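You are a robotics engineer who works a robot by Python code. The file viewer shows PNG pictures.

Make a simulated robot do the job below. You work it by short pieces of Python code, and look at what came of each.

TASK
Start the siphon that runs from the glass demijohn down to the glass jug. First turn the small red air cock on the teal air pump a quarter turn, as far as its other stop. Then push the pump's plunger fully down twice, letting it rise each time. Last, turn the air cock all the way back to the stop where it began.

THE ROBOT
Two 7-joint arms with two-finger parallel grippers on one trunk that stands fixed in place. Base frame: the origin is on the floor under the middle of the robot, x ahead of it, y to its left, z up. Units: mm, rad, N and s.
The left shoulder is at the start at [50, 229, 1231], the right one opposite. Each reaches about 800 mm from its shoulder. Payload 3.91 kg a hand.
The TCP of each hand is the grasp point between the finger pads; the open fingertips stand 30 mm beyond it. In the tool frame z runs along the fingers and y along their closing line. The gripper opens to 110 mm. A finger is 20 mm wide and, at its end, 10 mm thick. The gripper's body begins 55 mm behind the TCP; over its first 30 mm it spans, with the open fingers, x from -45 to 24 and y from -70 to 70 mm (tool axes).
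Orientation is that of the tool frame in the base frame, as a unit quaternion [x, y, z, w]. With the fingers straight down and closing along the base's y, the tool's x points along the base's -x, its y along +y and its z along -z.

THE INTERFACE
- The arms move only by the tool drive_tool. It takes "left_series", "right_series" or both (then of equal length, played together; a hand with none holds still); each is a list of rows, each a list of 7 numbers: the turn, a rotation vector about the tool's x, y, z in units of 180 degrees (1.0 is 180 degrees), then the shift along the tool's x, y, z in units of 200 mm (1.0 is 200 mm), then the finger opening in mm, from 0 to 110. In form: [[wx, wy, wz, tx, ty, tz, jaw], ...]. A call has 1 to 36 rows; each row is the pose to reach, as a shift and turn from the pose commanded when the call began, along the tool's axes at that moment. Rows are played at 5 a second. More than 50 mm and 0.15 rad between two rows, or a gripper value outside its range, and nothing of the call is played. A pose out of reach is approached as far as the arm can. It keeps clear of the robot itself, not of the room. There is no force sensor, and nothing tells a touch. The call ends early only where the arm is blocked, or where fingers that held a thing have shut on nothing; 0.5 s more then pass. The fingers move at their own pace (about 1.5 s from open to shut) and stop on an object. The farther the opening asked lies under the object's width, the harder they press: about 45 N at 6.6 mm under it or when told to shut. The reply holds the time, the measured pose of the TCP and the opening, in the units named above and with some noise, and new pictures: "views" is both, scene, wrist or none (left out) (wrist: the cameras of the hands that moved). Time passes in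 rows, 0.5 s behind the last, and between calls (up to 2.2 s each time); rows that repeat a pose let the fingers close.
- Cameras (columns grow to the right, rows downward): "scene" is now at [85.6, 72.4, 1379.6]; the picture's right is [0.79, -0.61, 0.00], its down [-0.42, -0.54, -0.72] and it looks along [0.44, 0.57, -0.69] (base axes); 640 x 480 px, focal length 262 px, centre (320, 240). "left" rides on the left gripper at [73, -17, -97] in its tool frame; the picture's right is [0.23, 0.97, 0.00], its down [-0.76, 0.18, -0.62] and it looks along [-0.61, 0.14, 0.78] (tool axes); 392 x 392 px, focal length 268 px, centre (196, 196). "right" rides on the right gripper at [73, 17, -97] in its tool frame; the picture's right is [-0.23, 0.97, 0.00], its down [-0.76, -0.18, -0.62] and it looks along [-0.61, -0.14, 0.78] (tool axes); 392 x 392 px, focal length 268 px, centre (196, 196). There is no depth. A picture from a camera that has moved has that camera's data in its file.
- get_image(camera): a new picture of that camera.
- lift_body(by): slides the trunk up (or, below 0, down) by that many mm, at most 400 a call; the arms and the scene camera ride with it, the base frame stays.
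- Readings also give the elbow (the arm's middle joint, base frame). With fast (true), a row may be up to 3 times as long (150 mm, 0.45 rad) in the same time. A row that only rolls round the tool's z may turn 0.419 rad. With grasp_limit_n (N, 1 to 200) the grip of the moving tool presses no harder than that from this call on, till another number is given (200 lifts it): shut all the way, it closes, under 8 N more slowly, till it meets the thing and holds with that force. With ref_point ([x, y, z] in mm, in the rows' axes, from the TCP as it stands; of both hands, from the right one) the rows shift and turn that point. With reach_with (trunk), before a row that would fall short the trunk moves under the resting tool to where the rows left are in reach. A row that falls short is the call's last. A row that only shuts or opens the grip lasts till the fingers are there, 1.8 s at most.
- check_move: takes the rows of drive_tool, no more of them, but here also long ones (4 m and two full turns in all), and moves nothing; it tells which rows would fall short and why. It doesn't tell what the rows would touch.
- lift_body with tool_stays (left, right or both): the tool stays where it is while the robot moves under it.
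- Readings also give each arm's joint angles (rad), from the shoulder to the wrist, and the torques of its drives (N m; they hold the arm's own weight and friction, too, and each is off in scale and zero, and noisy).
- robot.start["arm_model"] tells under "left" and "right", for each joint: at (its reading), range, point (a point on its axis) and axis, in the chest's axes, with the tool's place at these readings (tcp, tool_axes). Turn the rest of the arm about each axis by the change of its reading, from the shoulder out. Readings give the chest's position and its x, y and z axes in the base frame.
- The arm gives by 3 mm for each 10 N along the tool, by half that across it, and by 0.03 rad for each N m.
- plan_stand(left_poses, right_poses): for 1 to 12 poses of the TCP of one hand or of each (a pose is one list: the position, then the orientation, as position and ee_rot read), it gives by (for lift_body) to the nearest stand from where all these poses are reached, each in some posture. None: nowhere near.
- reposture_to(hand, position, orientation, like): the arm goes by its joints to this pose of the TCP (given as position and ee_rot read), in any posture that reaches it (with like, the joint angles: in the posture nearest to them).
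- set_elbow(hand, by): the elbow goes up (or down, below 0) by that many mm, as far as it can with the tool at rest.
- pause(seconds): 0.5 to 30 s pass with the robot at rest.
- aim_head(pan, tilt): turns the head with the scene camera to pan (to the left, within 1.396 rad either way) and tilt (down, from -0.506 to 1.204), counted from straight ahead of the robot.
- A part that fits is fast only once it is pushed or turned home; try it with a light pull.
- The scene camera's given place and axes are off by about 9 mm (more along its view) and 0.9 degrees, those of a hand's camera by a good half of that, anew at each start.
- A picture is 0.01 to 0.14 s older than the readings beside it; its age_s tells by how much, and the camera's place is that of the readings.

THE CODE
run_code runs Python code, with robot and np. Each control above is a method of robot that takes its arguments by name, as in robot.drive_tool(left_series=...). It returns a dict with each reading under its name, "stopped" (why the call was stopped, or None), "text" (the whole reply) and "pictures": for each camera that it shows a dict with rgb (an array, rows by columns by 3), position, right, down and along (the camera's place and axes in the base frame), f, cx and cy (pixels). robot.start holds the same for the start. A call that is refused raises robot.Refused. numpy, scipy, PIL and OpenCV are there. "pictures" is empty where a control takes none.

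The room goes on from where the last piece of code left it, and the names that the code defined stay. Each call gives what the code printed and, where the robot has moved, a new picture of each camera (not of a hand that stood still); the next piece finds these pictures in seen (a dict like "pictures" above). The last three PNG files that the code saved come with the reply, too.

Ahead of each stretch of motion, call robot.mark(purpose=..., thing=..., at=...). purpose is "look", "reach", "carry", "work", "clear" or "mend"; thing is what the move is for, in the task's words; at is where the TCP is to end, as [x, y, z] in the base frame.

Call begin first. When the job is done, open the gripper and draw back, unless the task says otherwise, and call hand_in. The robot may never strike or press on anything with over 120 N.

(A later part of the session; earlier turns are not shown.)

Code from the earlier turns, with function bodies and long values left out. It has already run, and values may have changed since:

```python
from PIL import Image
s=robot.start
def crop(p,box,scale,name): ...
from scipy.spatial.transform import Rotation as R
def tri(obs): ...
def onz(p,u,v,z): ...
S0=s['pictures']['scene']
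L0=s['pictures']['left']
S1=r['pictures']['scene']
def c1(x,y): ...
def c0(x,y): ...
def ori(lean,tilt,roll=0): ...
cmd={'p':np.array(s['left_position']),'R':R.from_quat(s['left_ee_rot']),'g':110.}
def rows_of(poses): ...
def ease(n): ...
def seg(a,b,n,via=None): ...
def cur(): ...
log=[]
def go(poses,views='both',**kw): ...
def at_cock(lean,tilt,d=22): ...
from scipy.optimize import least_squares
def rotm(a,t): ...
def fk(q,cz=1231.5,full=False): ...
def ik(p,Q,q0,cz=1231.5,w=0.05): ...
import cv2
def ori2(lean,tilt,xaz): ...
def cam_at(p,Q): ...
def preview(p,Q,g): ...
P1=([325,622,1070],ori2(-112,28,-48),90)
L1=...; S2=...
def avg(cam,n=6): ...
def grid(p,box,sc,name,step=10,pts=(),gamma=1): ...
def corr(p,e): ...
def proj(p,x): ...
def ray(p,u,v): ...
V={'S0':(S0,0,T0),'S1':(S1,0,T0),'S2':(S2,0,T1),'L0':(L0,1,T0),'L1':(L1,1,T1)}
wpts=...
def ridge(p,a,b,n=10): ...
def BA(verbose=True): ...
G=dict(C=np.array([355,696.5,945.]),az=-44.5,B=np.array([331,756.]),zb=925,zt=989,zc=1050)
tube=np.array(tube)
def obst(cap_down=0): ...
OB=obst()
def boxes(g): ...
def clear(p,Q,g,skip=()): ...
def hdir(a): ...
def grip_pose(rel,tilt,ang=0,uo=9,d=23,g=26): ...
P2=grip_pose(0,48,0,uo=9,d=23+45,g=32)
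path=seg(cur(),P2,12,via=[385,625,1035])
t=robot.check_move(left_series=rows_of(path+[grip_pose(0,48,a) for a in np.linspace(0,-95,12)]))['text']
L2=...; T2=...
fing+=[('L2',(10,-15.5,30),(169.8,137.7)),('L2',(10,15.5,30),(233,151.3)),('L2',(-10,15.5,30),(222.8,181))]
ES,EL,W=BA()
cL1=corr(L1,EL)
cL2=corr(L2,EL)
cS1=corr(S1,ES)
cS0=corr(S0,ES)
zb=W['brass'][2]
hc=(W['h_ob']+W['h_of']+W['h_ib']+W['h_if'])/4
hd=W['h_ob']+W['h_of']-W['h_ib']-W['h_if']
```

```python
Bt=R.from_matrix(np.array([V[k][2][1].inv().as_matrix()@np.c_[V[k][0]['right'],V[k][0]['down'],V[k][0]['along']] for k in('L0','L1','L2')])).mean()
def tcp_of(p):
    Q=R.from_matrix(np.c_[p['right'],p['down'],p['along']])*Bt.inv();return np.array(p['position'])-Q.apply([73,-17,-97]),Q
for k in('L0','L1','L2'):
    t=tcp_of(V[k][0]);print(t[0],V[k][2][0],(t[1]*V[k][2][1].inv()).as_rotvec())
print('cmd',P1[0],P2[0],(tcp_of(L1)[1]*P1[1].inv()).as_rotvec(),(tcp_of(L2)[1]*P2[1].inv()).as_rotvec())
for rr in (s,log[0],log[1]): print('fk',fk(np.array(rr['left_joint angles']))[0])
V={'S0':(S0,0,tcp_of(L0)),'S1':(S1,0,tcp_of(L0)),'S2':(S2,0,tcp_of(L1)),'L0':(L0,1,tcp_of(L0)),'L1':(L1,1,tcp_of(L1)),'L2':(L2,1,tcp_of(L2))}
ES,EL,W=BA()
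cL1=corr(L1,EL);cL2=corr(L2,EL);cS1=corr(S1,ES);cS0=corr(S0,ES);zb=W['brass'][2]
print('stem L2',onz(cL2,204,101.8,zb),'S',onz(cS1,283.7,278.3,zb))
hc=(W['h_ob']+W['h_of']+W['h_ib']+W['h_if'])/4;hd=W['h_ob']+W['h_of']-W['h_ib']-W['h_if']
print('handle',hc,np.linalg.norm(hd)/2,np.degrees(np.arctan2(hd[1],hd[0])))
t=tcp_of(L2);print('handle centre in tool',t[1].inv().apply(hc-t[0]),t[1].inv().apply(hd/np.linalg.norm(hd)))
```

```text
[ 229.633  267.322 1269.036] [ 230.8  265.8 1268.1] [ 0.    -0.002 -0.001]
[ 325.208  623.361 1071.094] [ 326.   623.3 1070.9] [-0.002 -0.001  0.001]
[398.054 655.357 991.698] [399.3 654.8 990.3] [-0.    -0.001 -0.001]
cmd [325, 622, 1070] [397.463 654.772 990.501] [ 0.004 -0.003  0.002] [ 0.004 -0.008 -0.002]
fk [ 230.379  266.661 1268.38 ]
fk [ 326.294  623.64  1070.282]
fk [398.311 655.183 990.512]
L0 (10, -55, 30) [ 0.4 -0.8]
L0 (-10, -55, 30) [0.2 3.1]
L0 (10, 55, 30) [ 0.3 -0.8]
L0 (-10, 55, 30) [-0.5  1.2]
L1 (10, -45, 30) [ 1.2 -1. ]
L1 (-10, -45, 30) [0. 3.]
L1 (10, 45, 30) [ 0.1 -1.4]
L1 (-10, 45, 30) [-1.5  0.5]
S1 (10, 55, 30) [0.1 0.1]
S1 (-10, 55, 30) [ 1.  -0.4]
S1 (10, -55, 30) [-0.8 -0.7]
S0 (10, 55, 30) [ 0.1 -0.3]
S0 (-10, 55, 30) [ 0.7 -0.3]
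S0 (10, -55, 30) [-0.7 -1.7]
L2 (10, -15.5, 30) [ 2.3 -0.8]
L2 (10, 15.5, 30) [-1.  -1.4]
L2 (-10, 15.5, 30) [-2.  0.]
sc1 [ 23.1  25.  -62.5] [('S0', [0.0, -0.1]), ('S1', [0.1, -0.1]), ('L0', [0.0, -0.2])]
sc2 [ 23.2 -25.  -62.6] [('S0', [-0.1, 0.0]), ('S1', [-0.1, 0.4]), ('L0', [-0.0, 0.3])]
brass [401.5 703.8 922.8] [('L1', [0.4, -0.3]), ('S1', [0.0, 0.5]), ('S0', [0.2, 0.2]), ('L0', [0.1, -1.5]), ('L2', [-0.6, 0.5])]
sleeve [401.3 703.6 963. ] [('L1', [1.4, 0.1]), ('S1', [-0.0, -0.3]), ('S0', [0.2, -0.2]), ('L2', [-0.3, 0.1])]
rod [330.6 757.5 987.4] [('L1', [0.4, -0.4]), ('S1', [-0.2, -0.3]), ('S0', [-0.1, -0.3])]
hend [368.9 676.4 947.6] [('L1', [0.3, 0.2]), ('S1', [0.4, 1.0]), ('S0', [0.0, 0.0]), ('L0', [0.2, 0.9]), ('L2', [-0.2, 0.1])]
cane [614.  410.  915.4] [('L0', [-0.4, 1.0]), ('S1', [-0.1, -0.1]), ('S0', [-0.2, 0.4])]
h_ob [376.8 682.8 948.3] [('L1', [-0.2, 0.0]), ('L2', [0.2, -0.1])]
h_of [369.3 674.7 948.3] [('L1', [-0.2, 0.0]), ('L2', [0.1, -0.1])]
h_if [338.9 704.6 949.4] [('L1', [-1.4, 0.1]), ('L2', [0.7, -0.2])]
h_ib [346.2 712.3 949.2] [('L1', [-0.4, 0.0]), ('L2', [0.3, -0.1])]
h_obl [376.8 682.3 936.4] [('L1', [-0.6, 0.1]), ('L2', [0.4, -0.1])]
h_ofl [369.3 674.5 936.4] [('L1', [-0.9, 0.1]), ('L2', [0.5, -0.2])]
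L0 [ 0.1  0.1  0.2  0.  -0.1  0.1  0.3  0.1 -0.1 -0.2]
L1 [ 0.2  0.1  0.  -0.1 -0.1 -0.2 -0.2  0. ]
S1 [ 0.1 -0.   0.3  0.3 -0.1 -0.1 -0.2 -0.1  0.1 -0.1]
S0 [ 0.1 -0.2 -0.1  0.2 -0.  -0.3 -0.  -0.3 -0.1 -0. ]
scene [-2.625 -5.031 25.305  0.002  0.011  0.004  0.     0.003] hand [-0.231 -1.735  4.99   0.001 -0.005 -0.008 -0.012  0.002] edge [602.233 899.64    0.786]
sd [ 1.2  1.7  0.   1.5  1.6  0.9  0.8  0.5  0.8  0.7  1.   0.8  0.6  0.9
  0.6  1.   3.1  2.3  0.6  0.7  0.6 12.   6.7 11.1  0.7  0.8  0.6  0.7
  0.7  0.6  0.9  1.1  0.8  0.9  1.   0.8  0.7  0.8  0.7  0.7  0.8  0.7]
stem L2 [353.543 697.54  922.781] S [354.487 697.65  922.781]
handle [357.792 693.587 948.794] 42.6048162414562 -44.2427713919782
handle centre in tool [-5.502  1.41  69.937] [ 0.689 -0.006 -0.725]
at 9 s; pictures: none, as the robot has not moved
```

```python
OFF=np.array([.5,.7,1.0])
G.update(C=np.array([353.9,697.4,943.])-OFF,az=-44.3,B=np.array([330.5,757.]),zb=923,zt=987.5,zc=1049);tube[:,:2]+=[-1.5,-1.3];OB=obst()
GP=lambda ang,d=23,g=0: grip_pose(0,48,ang,uo=11,d=d,g=g)
P3=GP(0,g=22)
path=seg(cur(),P3,7)
path=[(p,Q,22) for p,Q,g in path]
print(P3[0],[clear(*p) for p in path])
robot.mark(purpose="reach",thing="red air cock",at=list(map(float,P3[0])))
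r=go(path+[GP(0),GP(0)],grasp_limit_n=15)
L3=r['pictures']['left']
grid(L3,(70,40,290,260),5,'a.png',gamma=.7,pts=[proj(corr(L3,EL),W[k]) for k in W if k[0] in 'hbs' and k[:2]!='sc'])
```

```text
[373.505 677.08  957.39 ] [(9.7, 'sleeve', 'tip'), (8.5, 'sleeve', 'tip'), (8.0, 'sleeve', 'fing'), (4.9, 'sleeve', 'fing'), (5.0, 'sleeve', 'fing'), (5.1, 'sleeve', 'fing'), (5.1, 'sleeve', 'fing')]
t 12.1 stopped None pos [375.1, 677.6, 959.4] err [1.595 0.52  2.01 ] rot err [-0.001 -0.005 -0.006] grip 11.6
  q [1.018, 1.075, -1.14, 0.885, -2.433, 1.819, -1.021] tau [8.78, 5.85, 4.89, 0.25, -0.86, 0.59, 0.24] elbow [195.6, 492.0, 1151.3] chest [-1.0, 0.0, 1230.4]
at 12 s; pictures: scene, left, a.png
```

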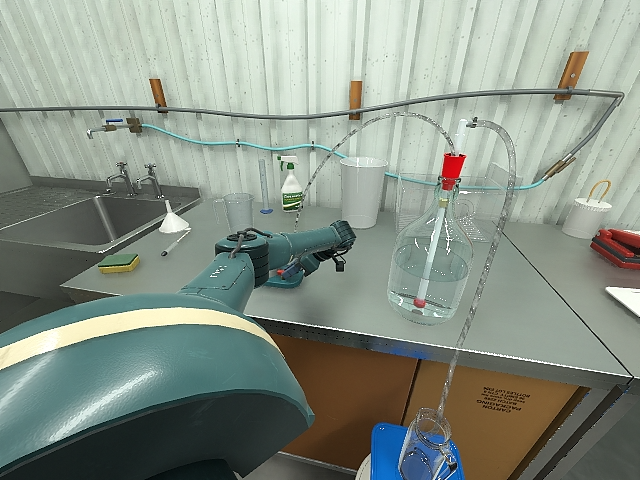

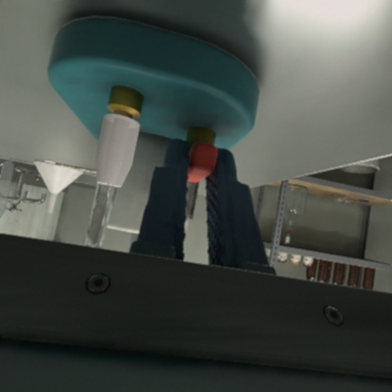

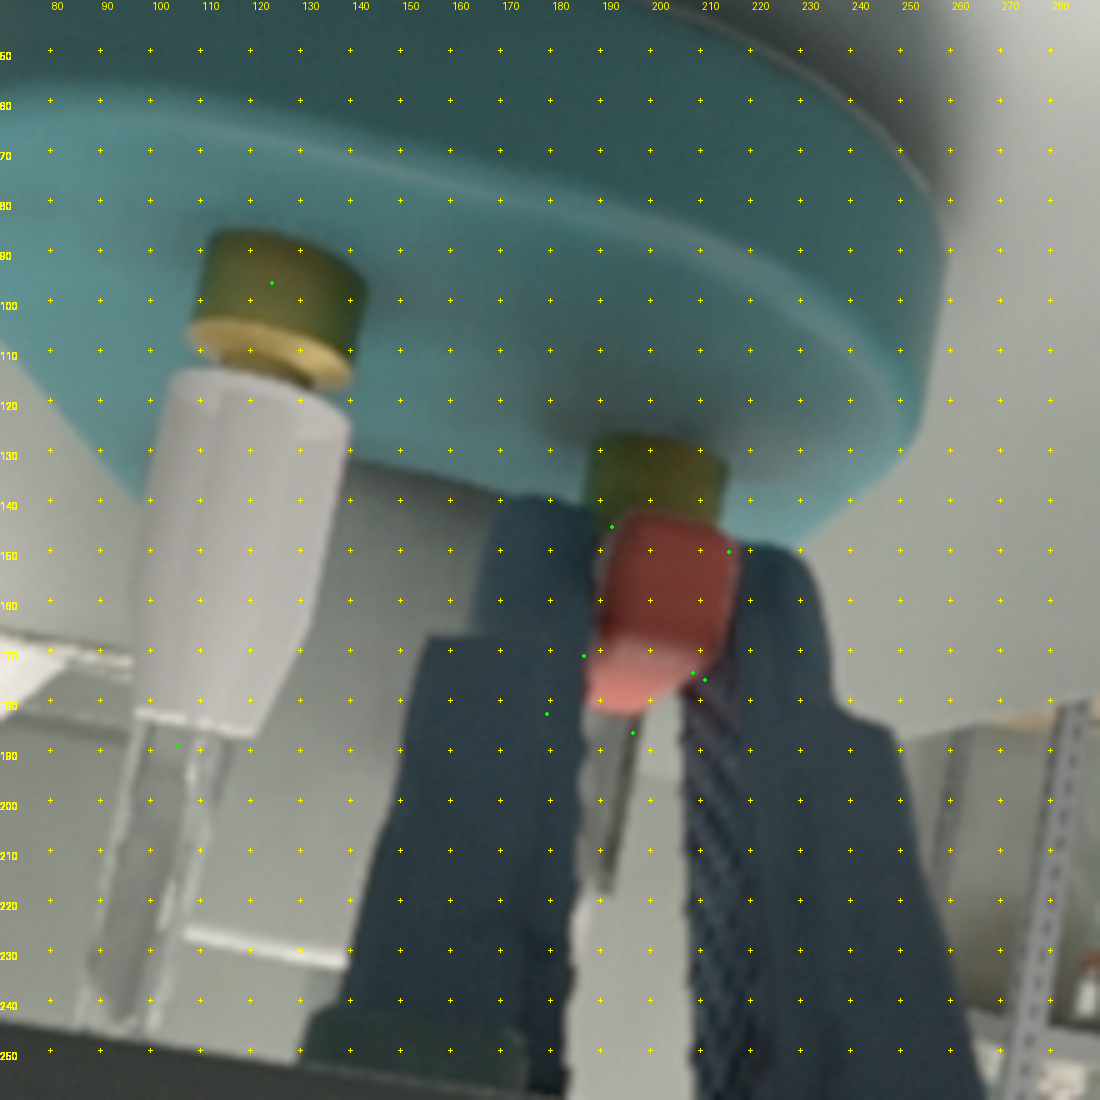

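```python
S4=r['pictures']['scene']
print(tcp_of(L3)[0]-cmd['p'])
robot.mark(purpose="work",thing="red air cock",at=list(map(float,GP(-90)[0])))
r=go([GP(a) for a in(-2,-4.5,-7,-9)])
L4=r['pictures']['left'];S5=r['pictures']['scene']
t=tcp_of(L4);print(t[0]-cmd['p'],(t[1]*cmd['R'].inv()).as_rotvec())
def hpts(ang):
    c=G['C']+OFF;return [c+R.from_euler('z',ang,degrees=True).apply(W[k]-c) for k in W if k[:2]=='h_']
def stat(): return [W['brass'],W['sleeve'],W['rod'],[353.9,697.4,922.8]]
grid(L4,(70,40,290,260),5,'a.png',gamma=.7,pts=[proj(corr(L4,EL),x) for x in hpts(-9)+stat()])
Image.fromarray(np.hstack([np.asarray(p['rgb'])[240:300,260:320] for p in(S2,S4,S5)]).astype(np.uint8)).resize((1440,480),Image.BICUBIC).save('b.png')
```

```text
[ 0.208 -0.42   0.94 ]
t 13.2 stopped None pos [372.7, 676.4, 956.9] err [ 2.511  2.224 -0.49 ] rot err [-0.001 -0.004 -0.006] grip 11.6
  q [0.963, 1.169, -1.15, 1.084, -2.423, 1.77, -1.04] tau [7.26, 7.55, 5.47, 0.16, -1.09, 0.74, -0.01] elbow [170.6, 506.1, 1162.4] chest [-0.7, 0.0, 1230.4]
[0.139 1.194 1.127] [ 0.001 -0.006 -0.004]
at 13 s; pictures: scene, left, a.png, b.png
```

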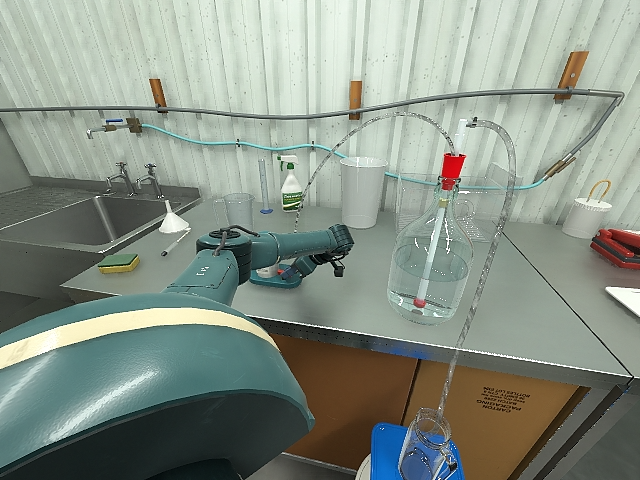

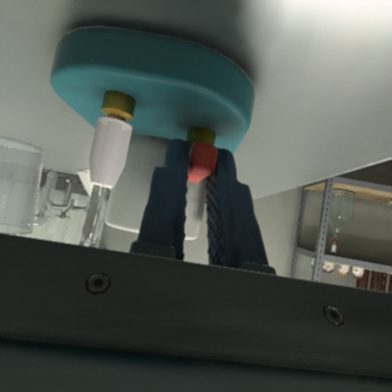

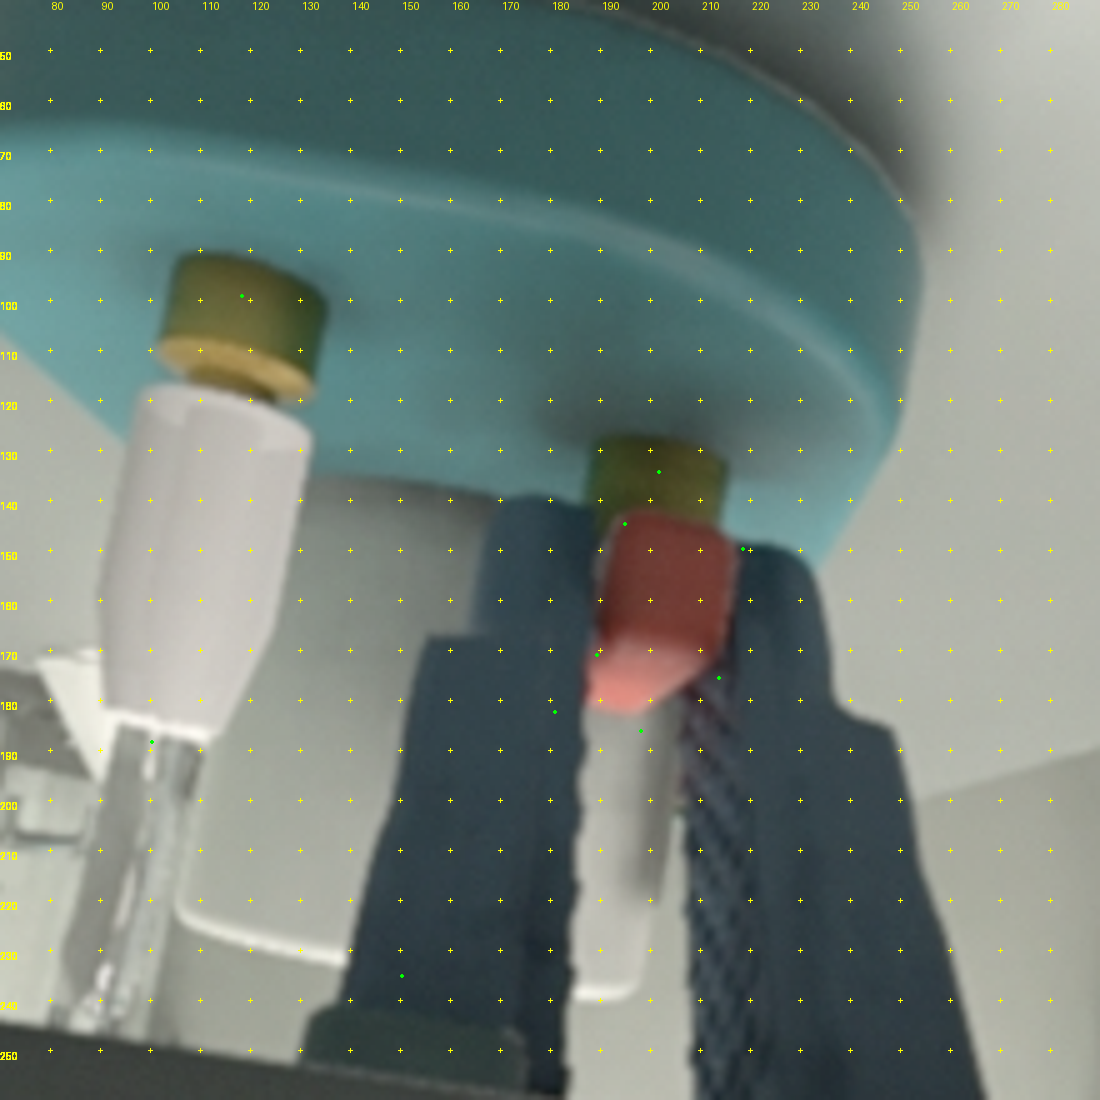

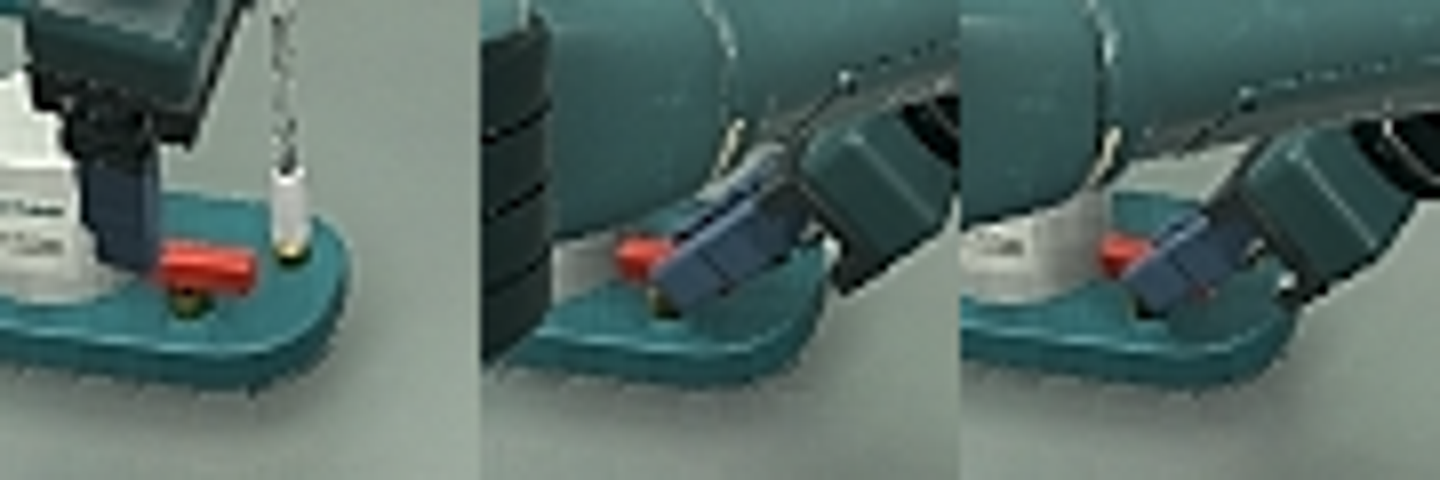

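```python
angs=-9-84*ease(17)
path=[GP(a) for a in angs]
print(angs.round(1),min(clear(p,Q,12) for p,Q,g in path))
t=robot.check_move(left_series=rows_of(path))['text'];print(t)
if 'every row' in t:
    r=go(path)
    L5=r['pictures']['left'];S6=r['pictures']['scene']
    t=tcp_of(L5);print(t[0]-cmd['p'],(t[1]*cmd['R'].inv()).as_rotvec())
    grid(L5,(70,40,290,260),5,'a.png',gamma=.7,pts=[proj(corr(L5,EL),x) for x in hpts(-90)+stat()])
    Image.fromarray(np.hstack([np.asarray(p['rgb'])[115:195,165:240] for p in(L3,L4,L5)]).astype(np.uint8)).resize((1350,480),Image.BICUBIC).save('b.png')
    Image.fromarray(np.hstack([np.asarray(p['rgb'])[220:300,235:315] for p in(S1,S6)]).astype(np.uint8)).resize((1280,640),Image.BICUBIC).save('c.png')
```

```text
[-11.5 -14.9 -19.1 -24.  -29.4 -35.3 -41.4 -47.8 -54.2 -60.6 -66.7 -72.6
 -78.  -82.9 -87.1 -90.5 -93. ] (14.8, 'barrel', 'tip')
every row is in reach
t 17.0 stopped None pos [333.2, 678.8, 958.8] err [0.445 1.151 1.41 ] rot err [ 0.    -0.005 -0.002] grip 11.6
  q [0.663, 1.855, -1.408, 1.749, -2.82, 0.445, -1.335] tau [2.8, 9.92, 8.2, -2.23, -0.71, 0.26, -0.18] elbow [12.3, 533.9, 1287.2] chest [-1.2, -0.1, 1230.4]
[-0.598  0.264  0.909] [-0.002 -0.004  0.   ]
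at 17 s; pictures: scene, left, a.png, b.png, c.png
```

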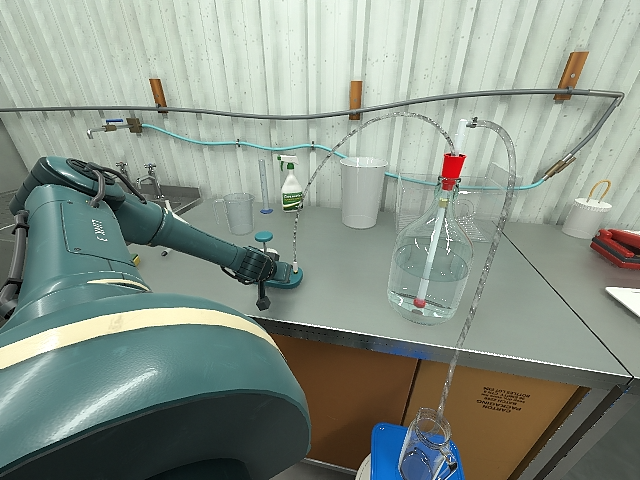

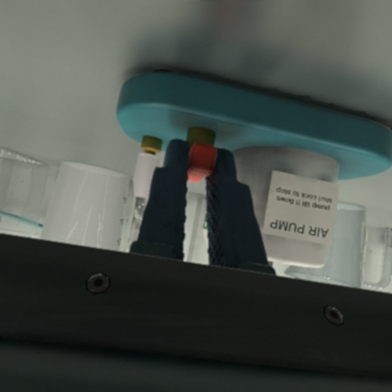

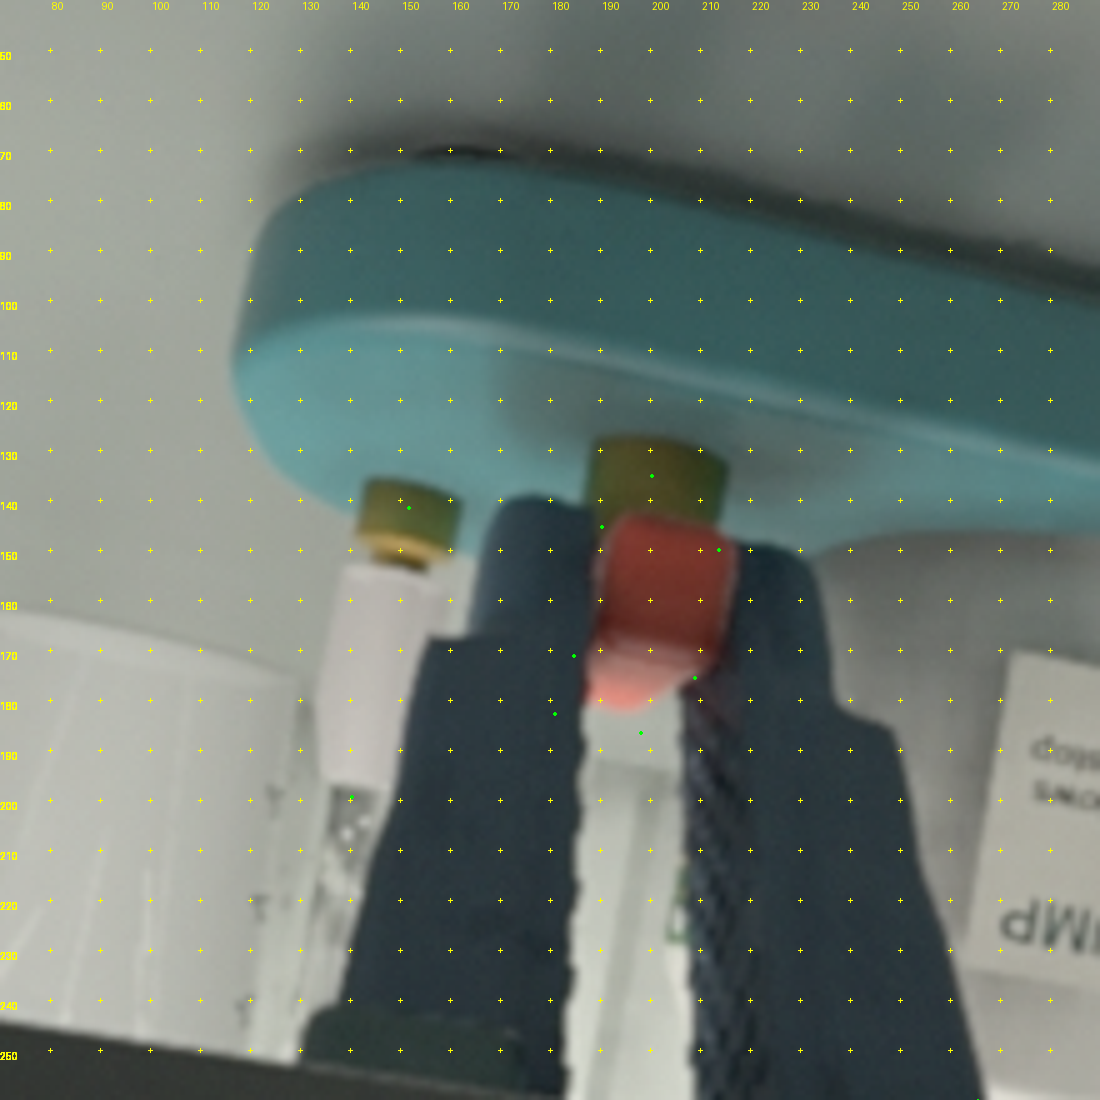

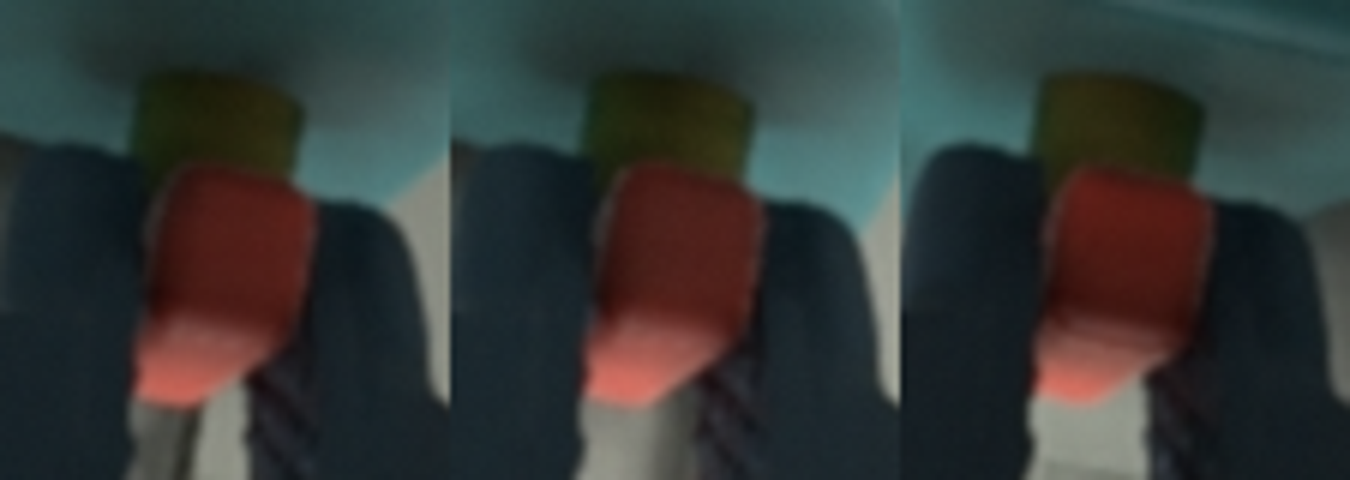

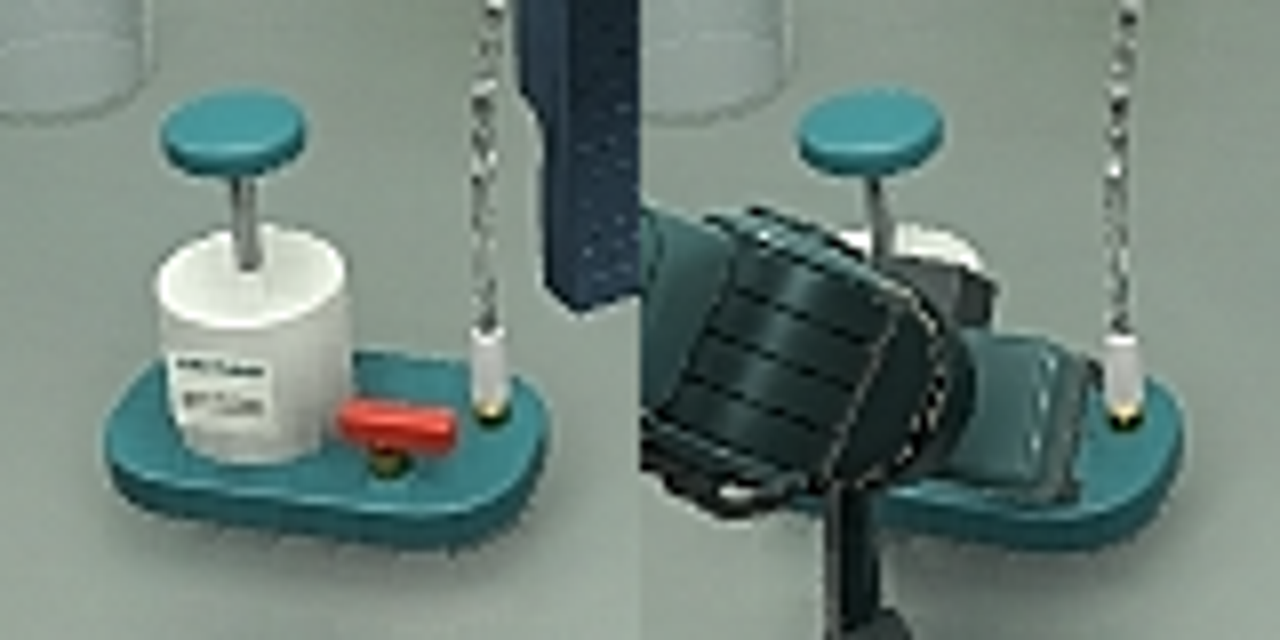

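```python
cL5=corr(L5,EL)
e=ridge(L5,(175,107.5),(365,149),14)
X=np.array([onz(cL5,*q,922) for q in e]);d=np.linalg.svd(X-X.mean(0))[2][0];d*=np.sign(d[0]);print('front edge az now',np.degrees(np.arctan2(d[1],d[0])),X[[0,-1]])
Lt=dict(L1);Lt['rgb']=np.asarray(L1['rgb']).transpose(1,0,2)
e1=[(b,a) for a,b in ridge(Lt,(85,222),(140,207),12)]
X=np.array([onz(cL1,*q,922) for q in e1]);d=np.linalg.svd(X-X.mean(0))[2][0];d*=np.sign(d[0]);print('front edge az before',np.degrees(np.arctan2(d[1],d[0])),X[[0,-1]])
grid(L5,(100,50,392,290),4,'a.png',gamma=.7,pts=e)
def shift(a,b,box):
    A=cv2.resize(np.asarray(a['rgb'],np.float32)[box[1]:box[3],box[0]:box[2]],None,fx=10,fy=10,interpolation=cv2.INTER_CUBIC)
    B=cv2.resize(np.asarray(b['rgb'],np.float32)[box[1]-3:box[3]+3,box[0]-3:box[2]+3],None,fx=10,fy=10,interpolation=cv2.INTER_CUBIC)
    m=cv2.matchTemplate(B,A,cv2.TM_CCOEFF_NORMED);j,i=np.unravel_index(m.argmax(),m.shape);return np.array([i,j])/10-3,m.max()
for n,box,z in[('cap',(254,229,275,246),1045),('brass',(293,259,305,275),930),('ref',(280,155,303,212),1000)]:
    sh,m=shift(S1,S6,box) if n!='ref' else shift(S4,S6,box)
    c=np.array([(box[0]+box[2])/2,(box[1]+box[3])/2]);dd=onz(cS1,*(c+sh),z)-onz(cS1,*c,z);print(n,sh,m,'du,dv',dd@hdir(-44.3),dd@hdir(45.7))
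```

```text
front edge az now -46.47506940759214 [[344.404 666.595 922.   ]
 [279.494 734.836 922.   ]]
front edge az before -44.83722172855584 [[343.694 676.833 922.   ]
 [299.623 720.5   922.   ]]
cap [-0.5 -0.1] 0.961895 du,dv -1.632047400751625 0.3007295939788789
brass [-0.8  0.4] 0.93310124 du,dv -1.8837914296085705 -2.621848267141106
ref [0. 0.] 0.98146164 du,dv 0.0 0.0
at 17 s; pictures: a.png
```

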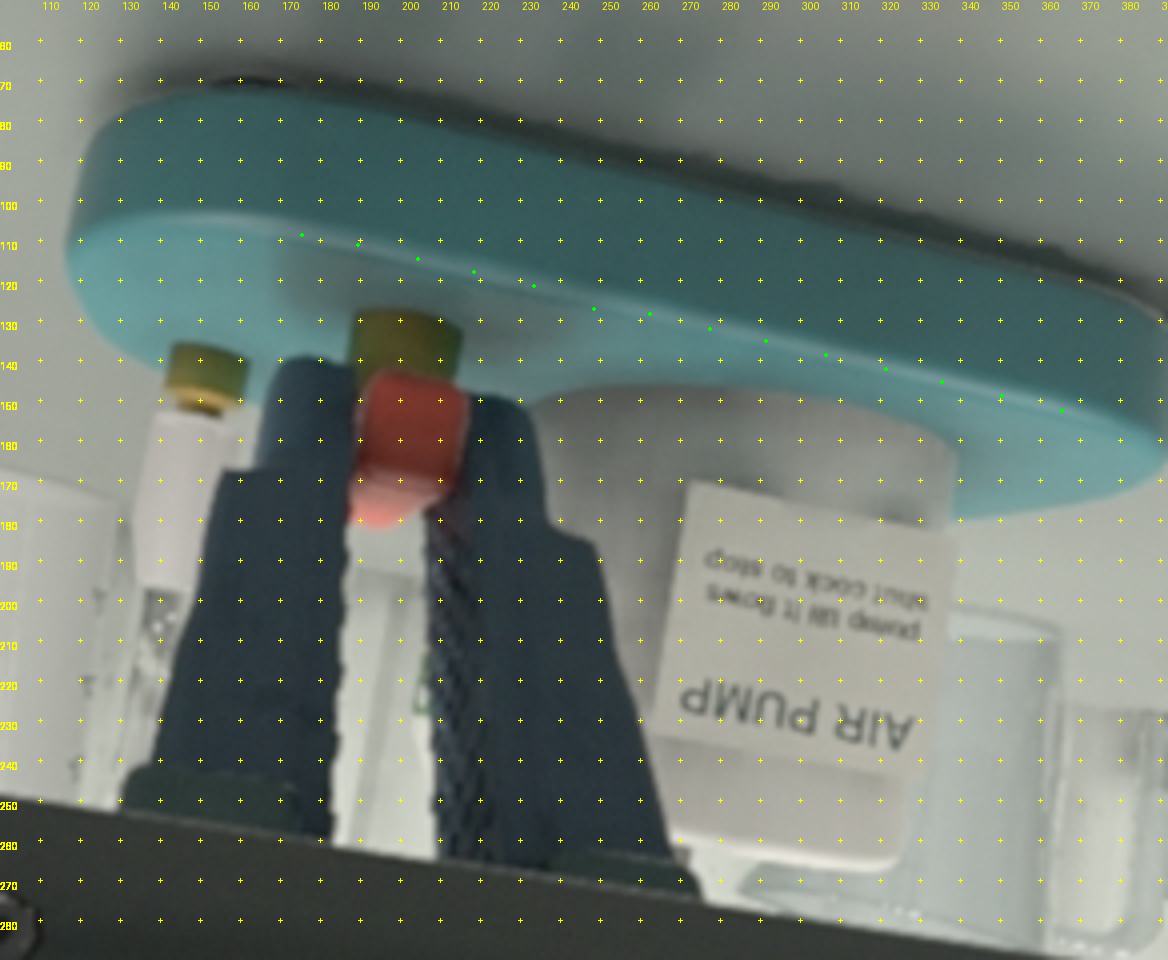

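```python
cL4=corr(L4,EL);cL3=corr(L3,EL)
dB=(-1.6*hdir(-44.3)+0.3*hdir(45.7))[:2]
tang=[(cL2,109.5,178,0),(cL2,191.5,186,0),(cL4,106,218,0),(cL4,199.5,233,0),(cL1,125,111.5,0),(cL5,338.5,168,1),(cL5,324,255,1),(cS1,255,257,0),(cS1,278.7,257,0)]
def f(x):
    o_=[]
    for c,u,v,m in tang:
        o,d=ray(c,u,v);d=d[:2]/np.linalg.norm(d[:2]);w=x[:2]+m*dB-o[:2];o_.append(abs(w[0]*d[1]-w[1]*d[0])-x[2])
    return o_
o=least_squares(f,[330,757,35]);print(o.x,np.round(o.fun,1))
B0=o.x[:2];G['B']=B0+dB;OB=obst()
for c,q in((cS1,c1(227,274)),(cS0,c0(299,220))):
    o_,d=ray(c,*q);print('cap top',o_+d*((B0-o_[:2])@d[:2])/(d[:2]@d[:2]))
def press_pose(ztip,lean,tilt,g=0):
    Q=ori2(lean,tilt,lean);xo=min(5,tilt);return (np.array([*G['B'],ztip])-OFF-Q.apply([xo,0,30]),Q,g)
for lean,tilt in[(-137,0),(-137,10),(-125,10),(-115,5),(-115,10),(-115,15),(-100,10)]:
    a=GP(-92,d=23+14,g=24);b=press_pose(1062,lean,tilt)
    path=[a]+seg(a,b,14,via=[315,675,1105])+[press_pose(990,lean,tilt)]
    print(lean,tilt,robot.check_move(left_series=rows_of(path))['text'][:200],min(clear(*p) for p in path[:-1]))
    q=np.array(log[-1]['left_joint angles']);qs=[]
    for p in path: q,e=ik(p[0],p[1],q);qs.append(q)
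    print('    ',qs[5].round(2),qs[-2].round(2),qs[-1].round(2))
```

```text
[331.649 755.218  34.514] [ 0.  -0.4 -0.6  0.4  0.9  0.2 -0.8  0.7 -0.4]
cap top [ 330.169  755.754 1048.639]
cap top [ 330.828  755.507 1047.806]
-137 0 left hand would fall short: row 13, 14, 15, 16 (row 13: joint 7 at its end (1 is at the shoulder); short by 6.0 mm and 0.035 rad; another posture of the arm reaches the last pose; with reach_with the  (5.4, 'cap', 'tip')
     [ 0.45  2.04 -1.04  1.71 -1.63  0.55 -2.35] [-0.91  1.7   0.95  0.81 -1.57  1.6  -2.99] [-1.14  1.69  0.93  0.82 -1.43  1.4  -2.99]
-137 10 left hand would fall short: row 15 (row 15: joint 7 at its end (1 is at the shoulder); short by 4.0 mm and 0.017 rad; another posture of the arm reaches the last pose; with reach_with the robot looks  (5.9, 'cap', 'tip')
     [ 0.36  2.08 -1.03  1.75 -1.74  0.44 -2.2 ] [-0.16  1.64  0.2   0.94 -1.57  1.46 -2.99] [ 0.76  1.55 -0.83  0.94 -1.57  1.32 -2.99]
-125 10 every row is in reach (5.8, 'cap', 'tip')
     [ 0.39  2.06 -1.03  1.75 -1.8   0.49 -2.1 ] [-0.23  1.79 -0.03  0.91 -1.29  1.34 -2.83] [-0.45  1.73  0.03  0.92 -1.25  1.17 -2.82]
-115 5 every row is in reach (5.2, 'cap', 'tip')
     [ 0.43  2.04 -1.02  1.74 -1.77  0.56 -2.09] [-0.59  1.87  0.15  0.72 -1.09  1.39 -2.76] [-0.82  1.84  0.21  0.74 -1.    1.23 -2.77]
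-115 10 every row is in reach (6.0, 'cap', 'tip')
     [ 0.41  2.05 -1.02  1.76 -1.84  0.53 -2.01] [-0.27  1.8  -0.01  0.91 -1.31  1.34 -2.64] [-0.49  1.75  0.06  0.92 -1.26  1.17 -2.63]
-115 15 every row is in reach (6.9, 'cap', 'tip')
     [ 0.4   2.06 -1.03  1.78 -1.92  0.51 -1.93] [ 0.12  1.75 -0.28  1.06 -1.49  1.31 -2.54] [ 0.09  1.67 -0.37  1.07 -1.5   1.16 -2.51]
-100 10 every row is in reach (6.8, 'cap', 'tip')
     [ 0.43  2.04 -1.02  1.77 -1.89  0.59 -1.9 ] [-0.35  1.83  0.04  0.9  -1.3   1.35 -2.37] [-0.58  1.78  0.1   0.91 -1.24  1.18 -2.36]
at 17 s; pictures: scene
```

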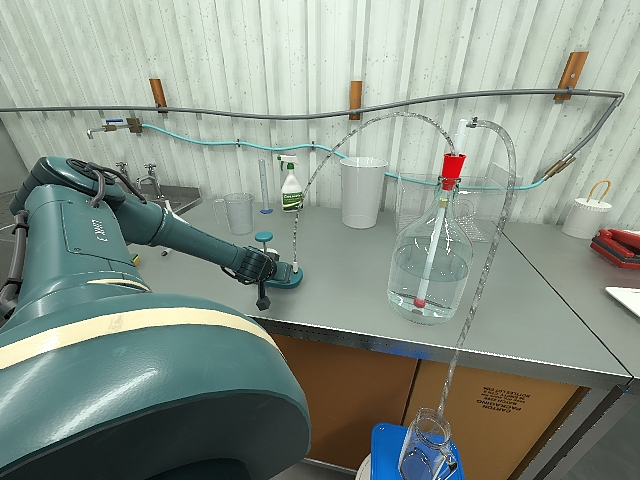

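```python
G['B']=np.array([330.2,756.8]);OB=obst()
PP=lambda z,g=0: press_pose(z,-115,12,g)
a=GP(-92.5,d=23+14,g=24);b=PP(1064)
arc=seg(a,b,14,via=[308,665,1125])
arc=[(p,Q,g) for (p,Q,_),g in zip(arc,[24]*5+[20,16,12,8,4,0,0,0,0])]
path=[GP(-93,g=24),GP(-92.8,d=23+5,g=24),a]
print([clear(*p)[0] for p in path+arc])
t=robot.check_move(left_series=rows_of(path+arc))['text'];print(t)
if 'every row' in t:
    robot.mark(purpose="clear",thing="red air cock",at=list(map(float,path[0][0])))
    r=go(path[:1]);L6=r['pictures']['left']
    robot.mark(purpose="reach",thing="pump's plunger",at=list(map(float,b[0])))
    r=go(path[1:]+arc)
    L7=r['pictures']['left'];S7=r['pictures']['scene']
    th=np.linspace(0,6.283,24)
    ring=lambda rad,z:[[G['B'][0]+rad*np.cos(a),G['B'][1]+rad*np.sin(a),z] for a in th]
    grid(L7,(90,0,310,240),4,'a.png',gamma=.7,pts=[proj(corr(L7,EL),x) for x in hpts(-92)+ring(26,1048)+ring(34.5,987.5)])
    grid(S7,(230,190,330,295),9,'b.png',gamma=.8)
    Image.fromarray(np.hstack([np.asarray(p['rgb'])[115:195,165:240] for p in(L5,L6)]).astype(np.uint8)).resize((900,480),Image.BICUBIC).save('c.png')
```

```text
[9.4, 11.5, 15.7, 16.0, 16.6, 18.2, 29.0, 23.7, 19.9, 16.3, 18.0, 19.9, 19.7, 18.0, 17.2, 17.9, 19.3]
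every row is in reach
t 17.5 stopped None pos [333.5, 679.0, 959.9] err [0.745 1.351 2.51 ] rot err [ 0.001 -0.003  0.001] grip 23.6
  q [0.661, 1.854, -1.407, 1.745, -2.817, 0.443, -1.339] tau [2.71, 8.93, 6.67, -1.07, -0.52, 0.11, 0.07] elbow [12.3, 533.9, 1287.2] chest [-1.0, 0.1, 1230.4]
t 21.1 stopped None pos [329.3, 755.0, 1093.8] err [0.169 0.12  0.416] rot err [-0.001 -0.005 -0.006] grip 0.1
  q [-0.15, 1.85, -0.202, 0.974, -1.241, 1.26, -2.621] tau [4.59, 13.19, 6.04, -2.37, -0.16, -0.37, 0.06] elbow [82.7, 527.0, 1310.5] chest [-0.9, 0.3, 1230.6]
at 21 s; pictures: scene, left, a.png, b.png, c.png
```

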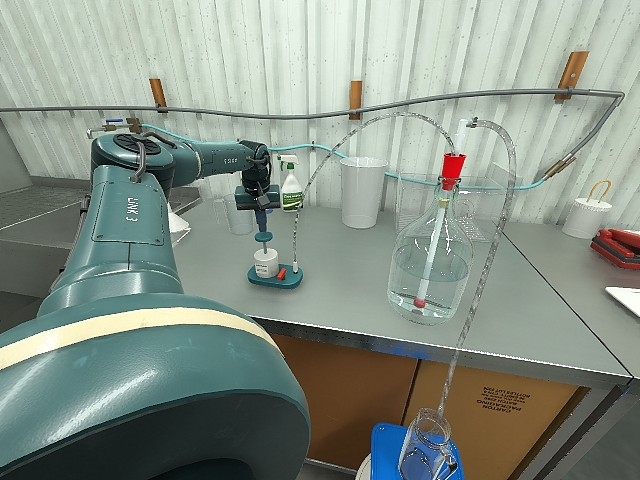

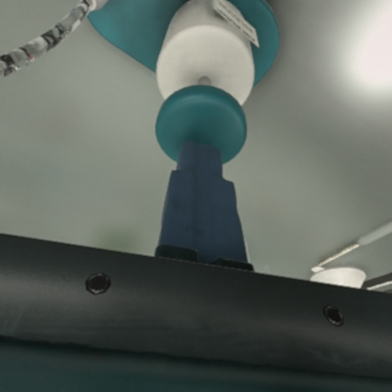

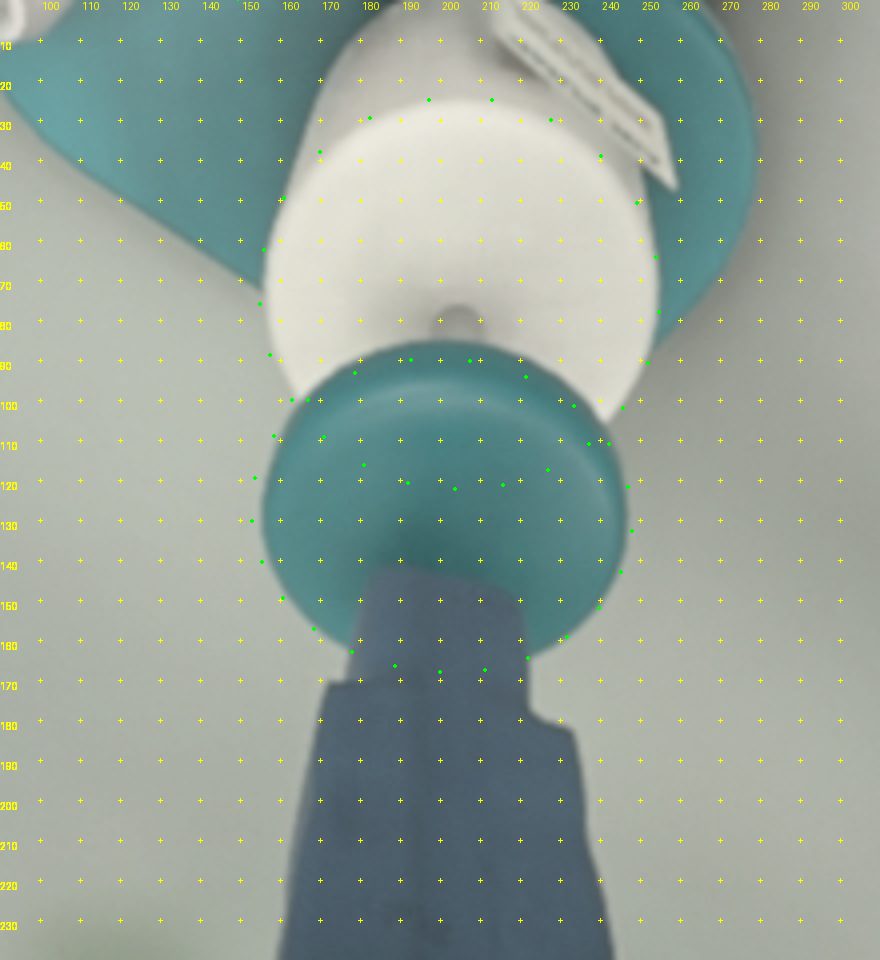

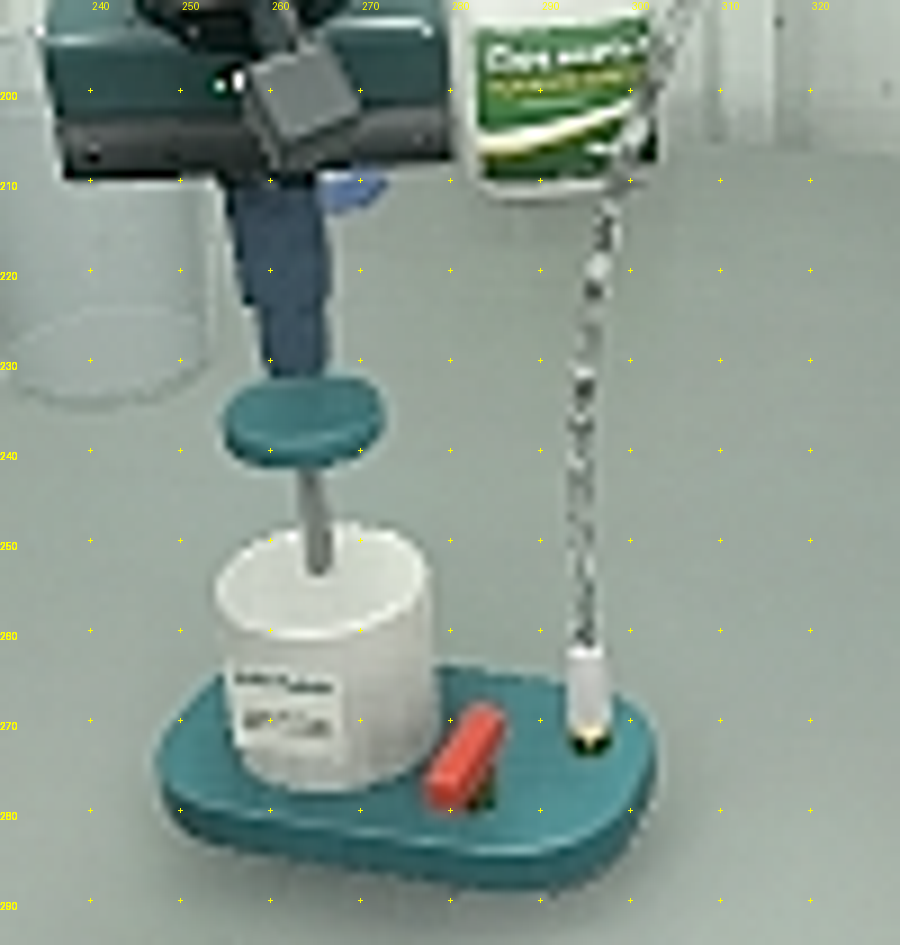

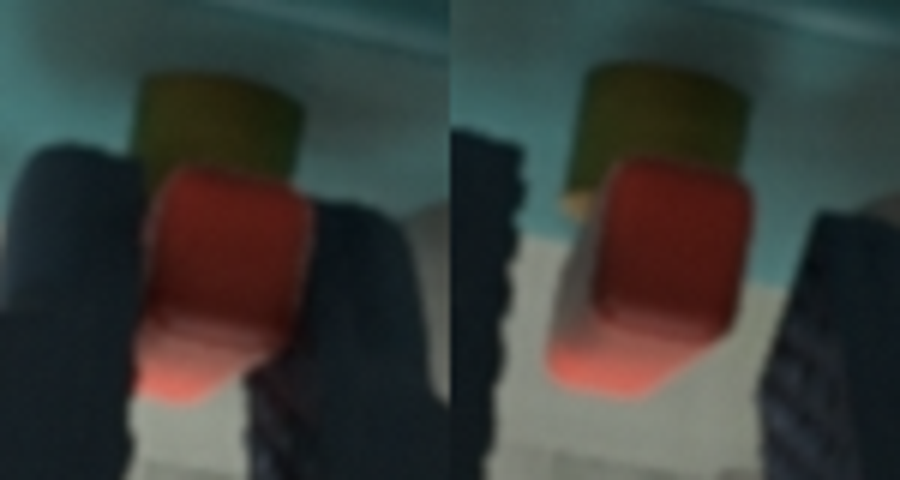

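```python
def tipz(r):
    a=tcp_of(r['pictures']['left'])[0][2];b=r['left_position'][2];c=fk(np.array(r['left_joint angles']),r['chest position'][2])[0][2]
    return np.array([a,b,c])-PP(0)[0][2]-OFF[2]
print(tipz(r))
robot.mark(purpose="work",thing="pump's plunger",at=list(map(float,PP(996)[0])))
r=go(seg(cur(),PP(997),8));print(tipz(r))
L8=r['pictures']['left'];S8=r['pictures']['scene']
grid(L8,(90,0,310,240),4,'a.png',gamma=.7,pts=[proj(corr(L8,EL),x) for x in ring(34.5,987.5)])
grid(S8,(230,190,330,295),9,'b.png',gamma=.8)
```

```text
[1063.156 1063.416 1062.766]
t 23.1 stopped None pos [331.0, 756.1, 1040.4] err [ 1.869  1.22  14.016] rot err [ 0.011 -0.009 -0.006] grip 0.1
  q [-0.26, 1.775, -0.155, 0.984, -1.279, 1.152, -2.599] tau [0.32, 4.67, 1.17, 0.61, 0.72, -0.38, 0.01] elbow [81.9, 534.7, 1286.1] chest [-1.8, -2.5, 1231.1]
[1011.851 1010.016 1008.432]
at 23 s; pictures: scene, left, a.png, b.png
```

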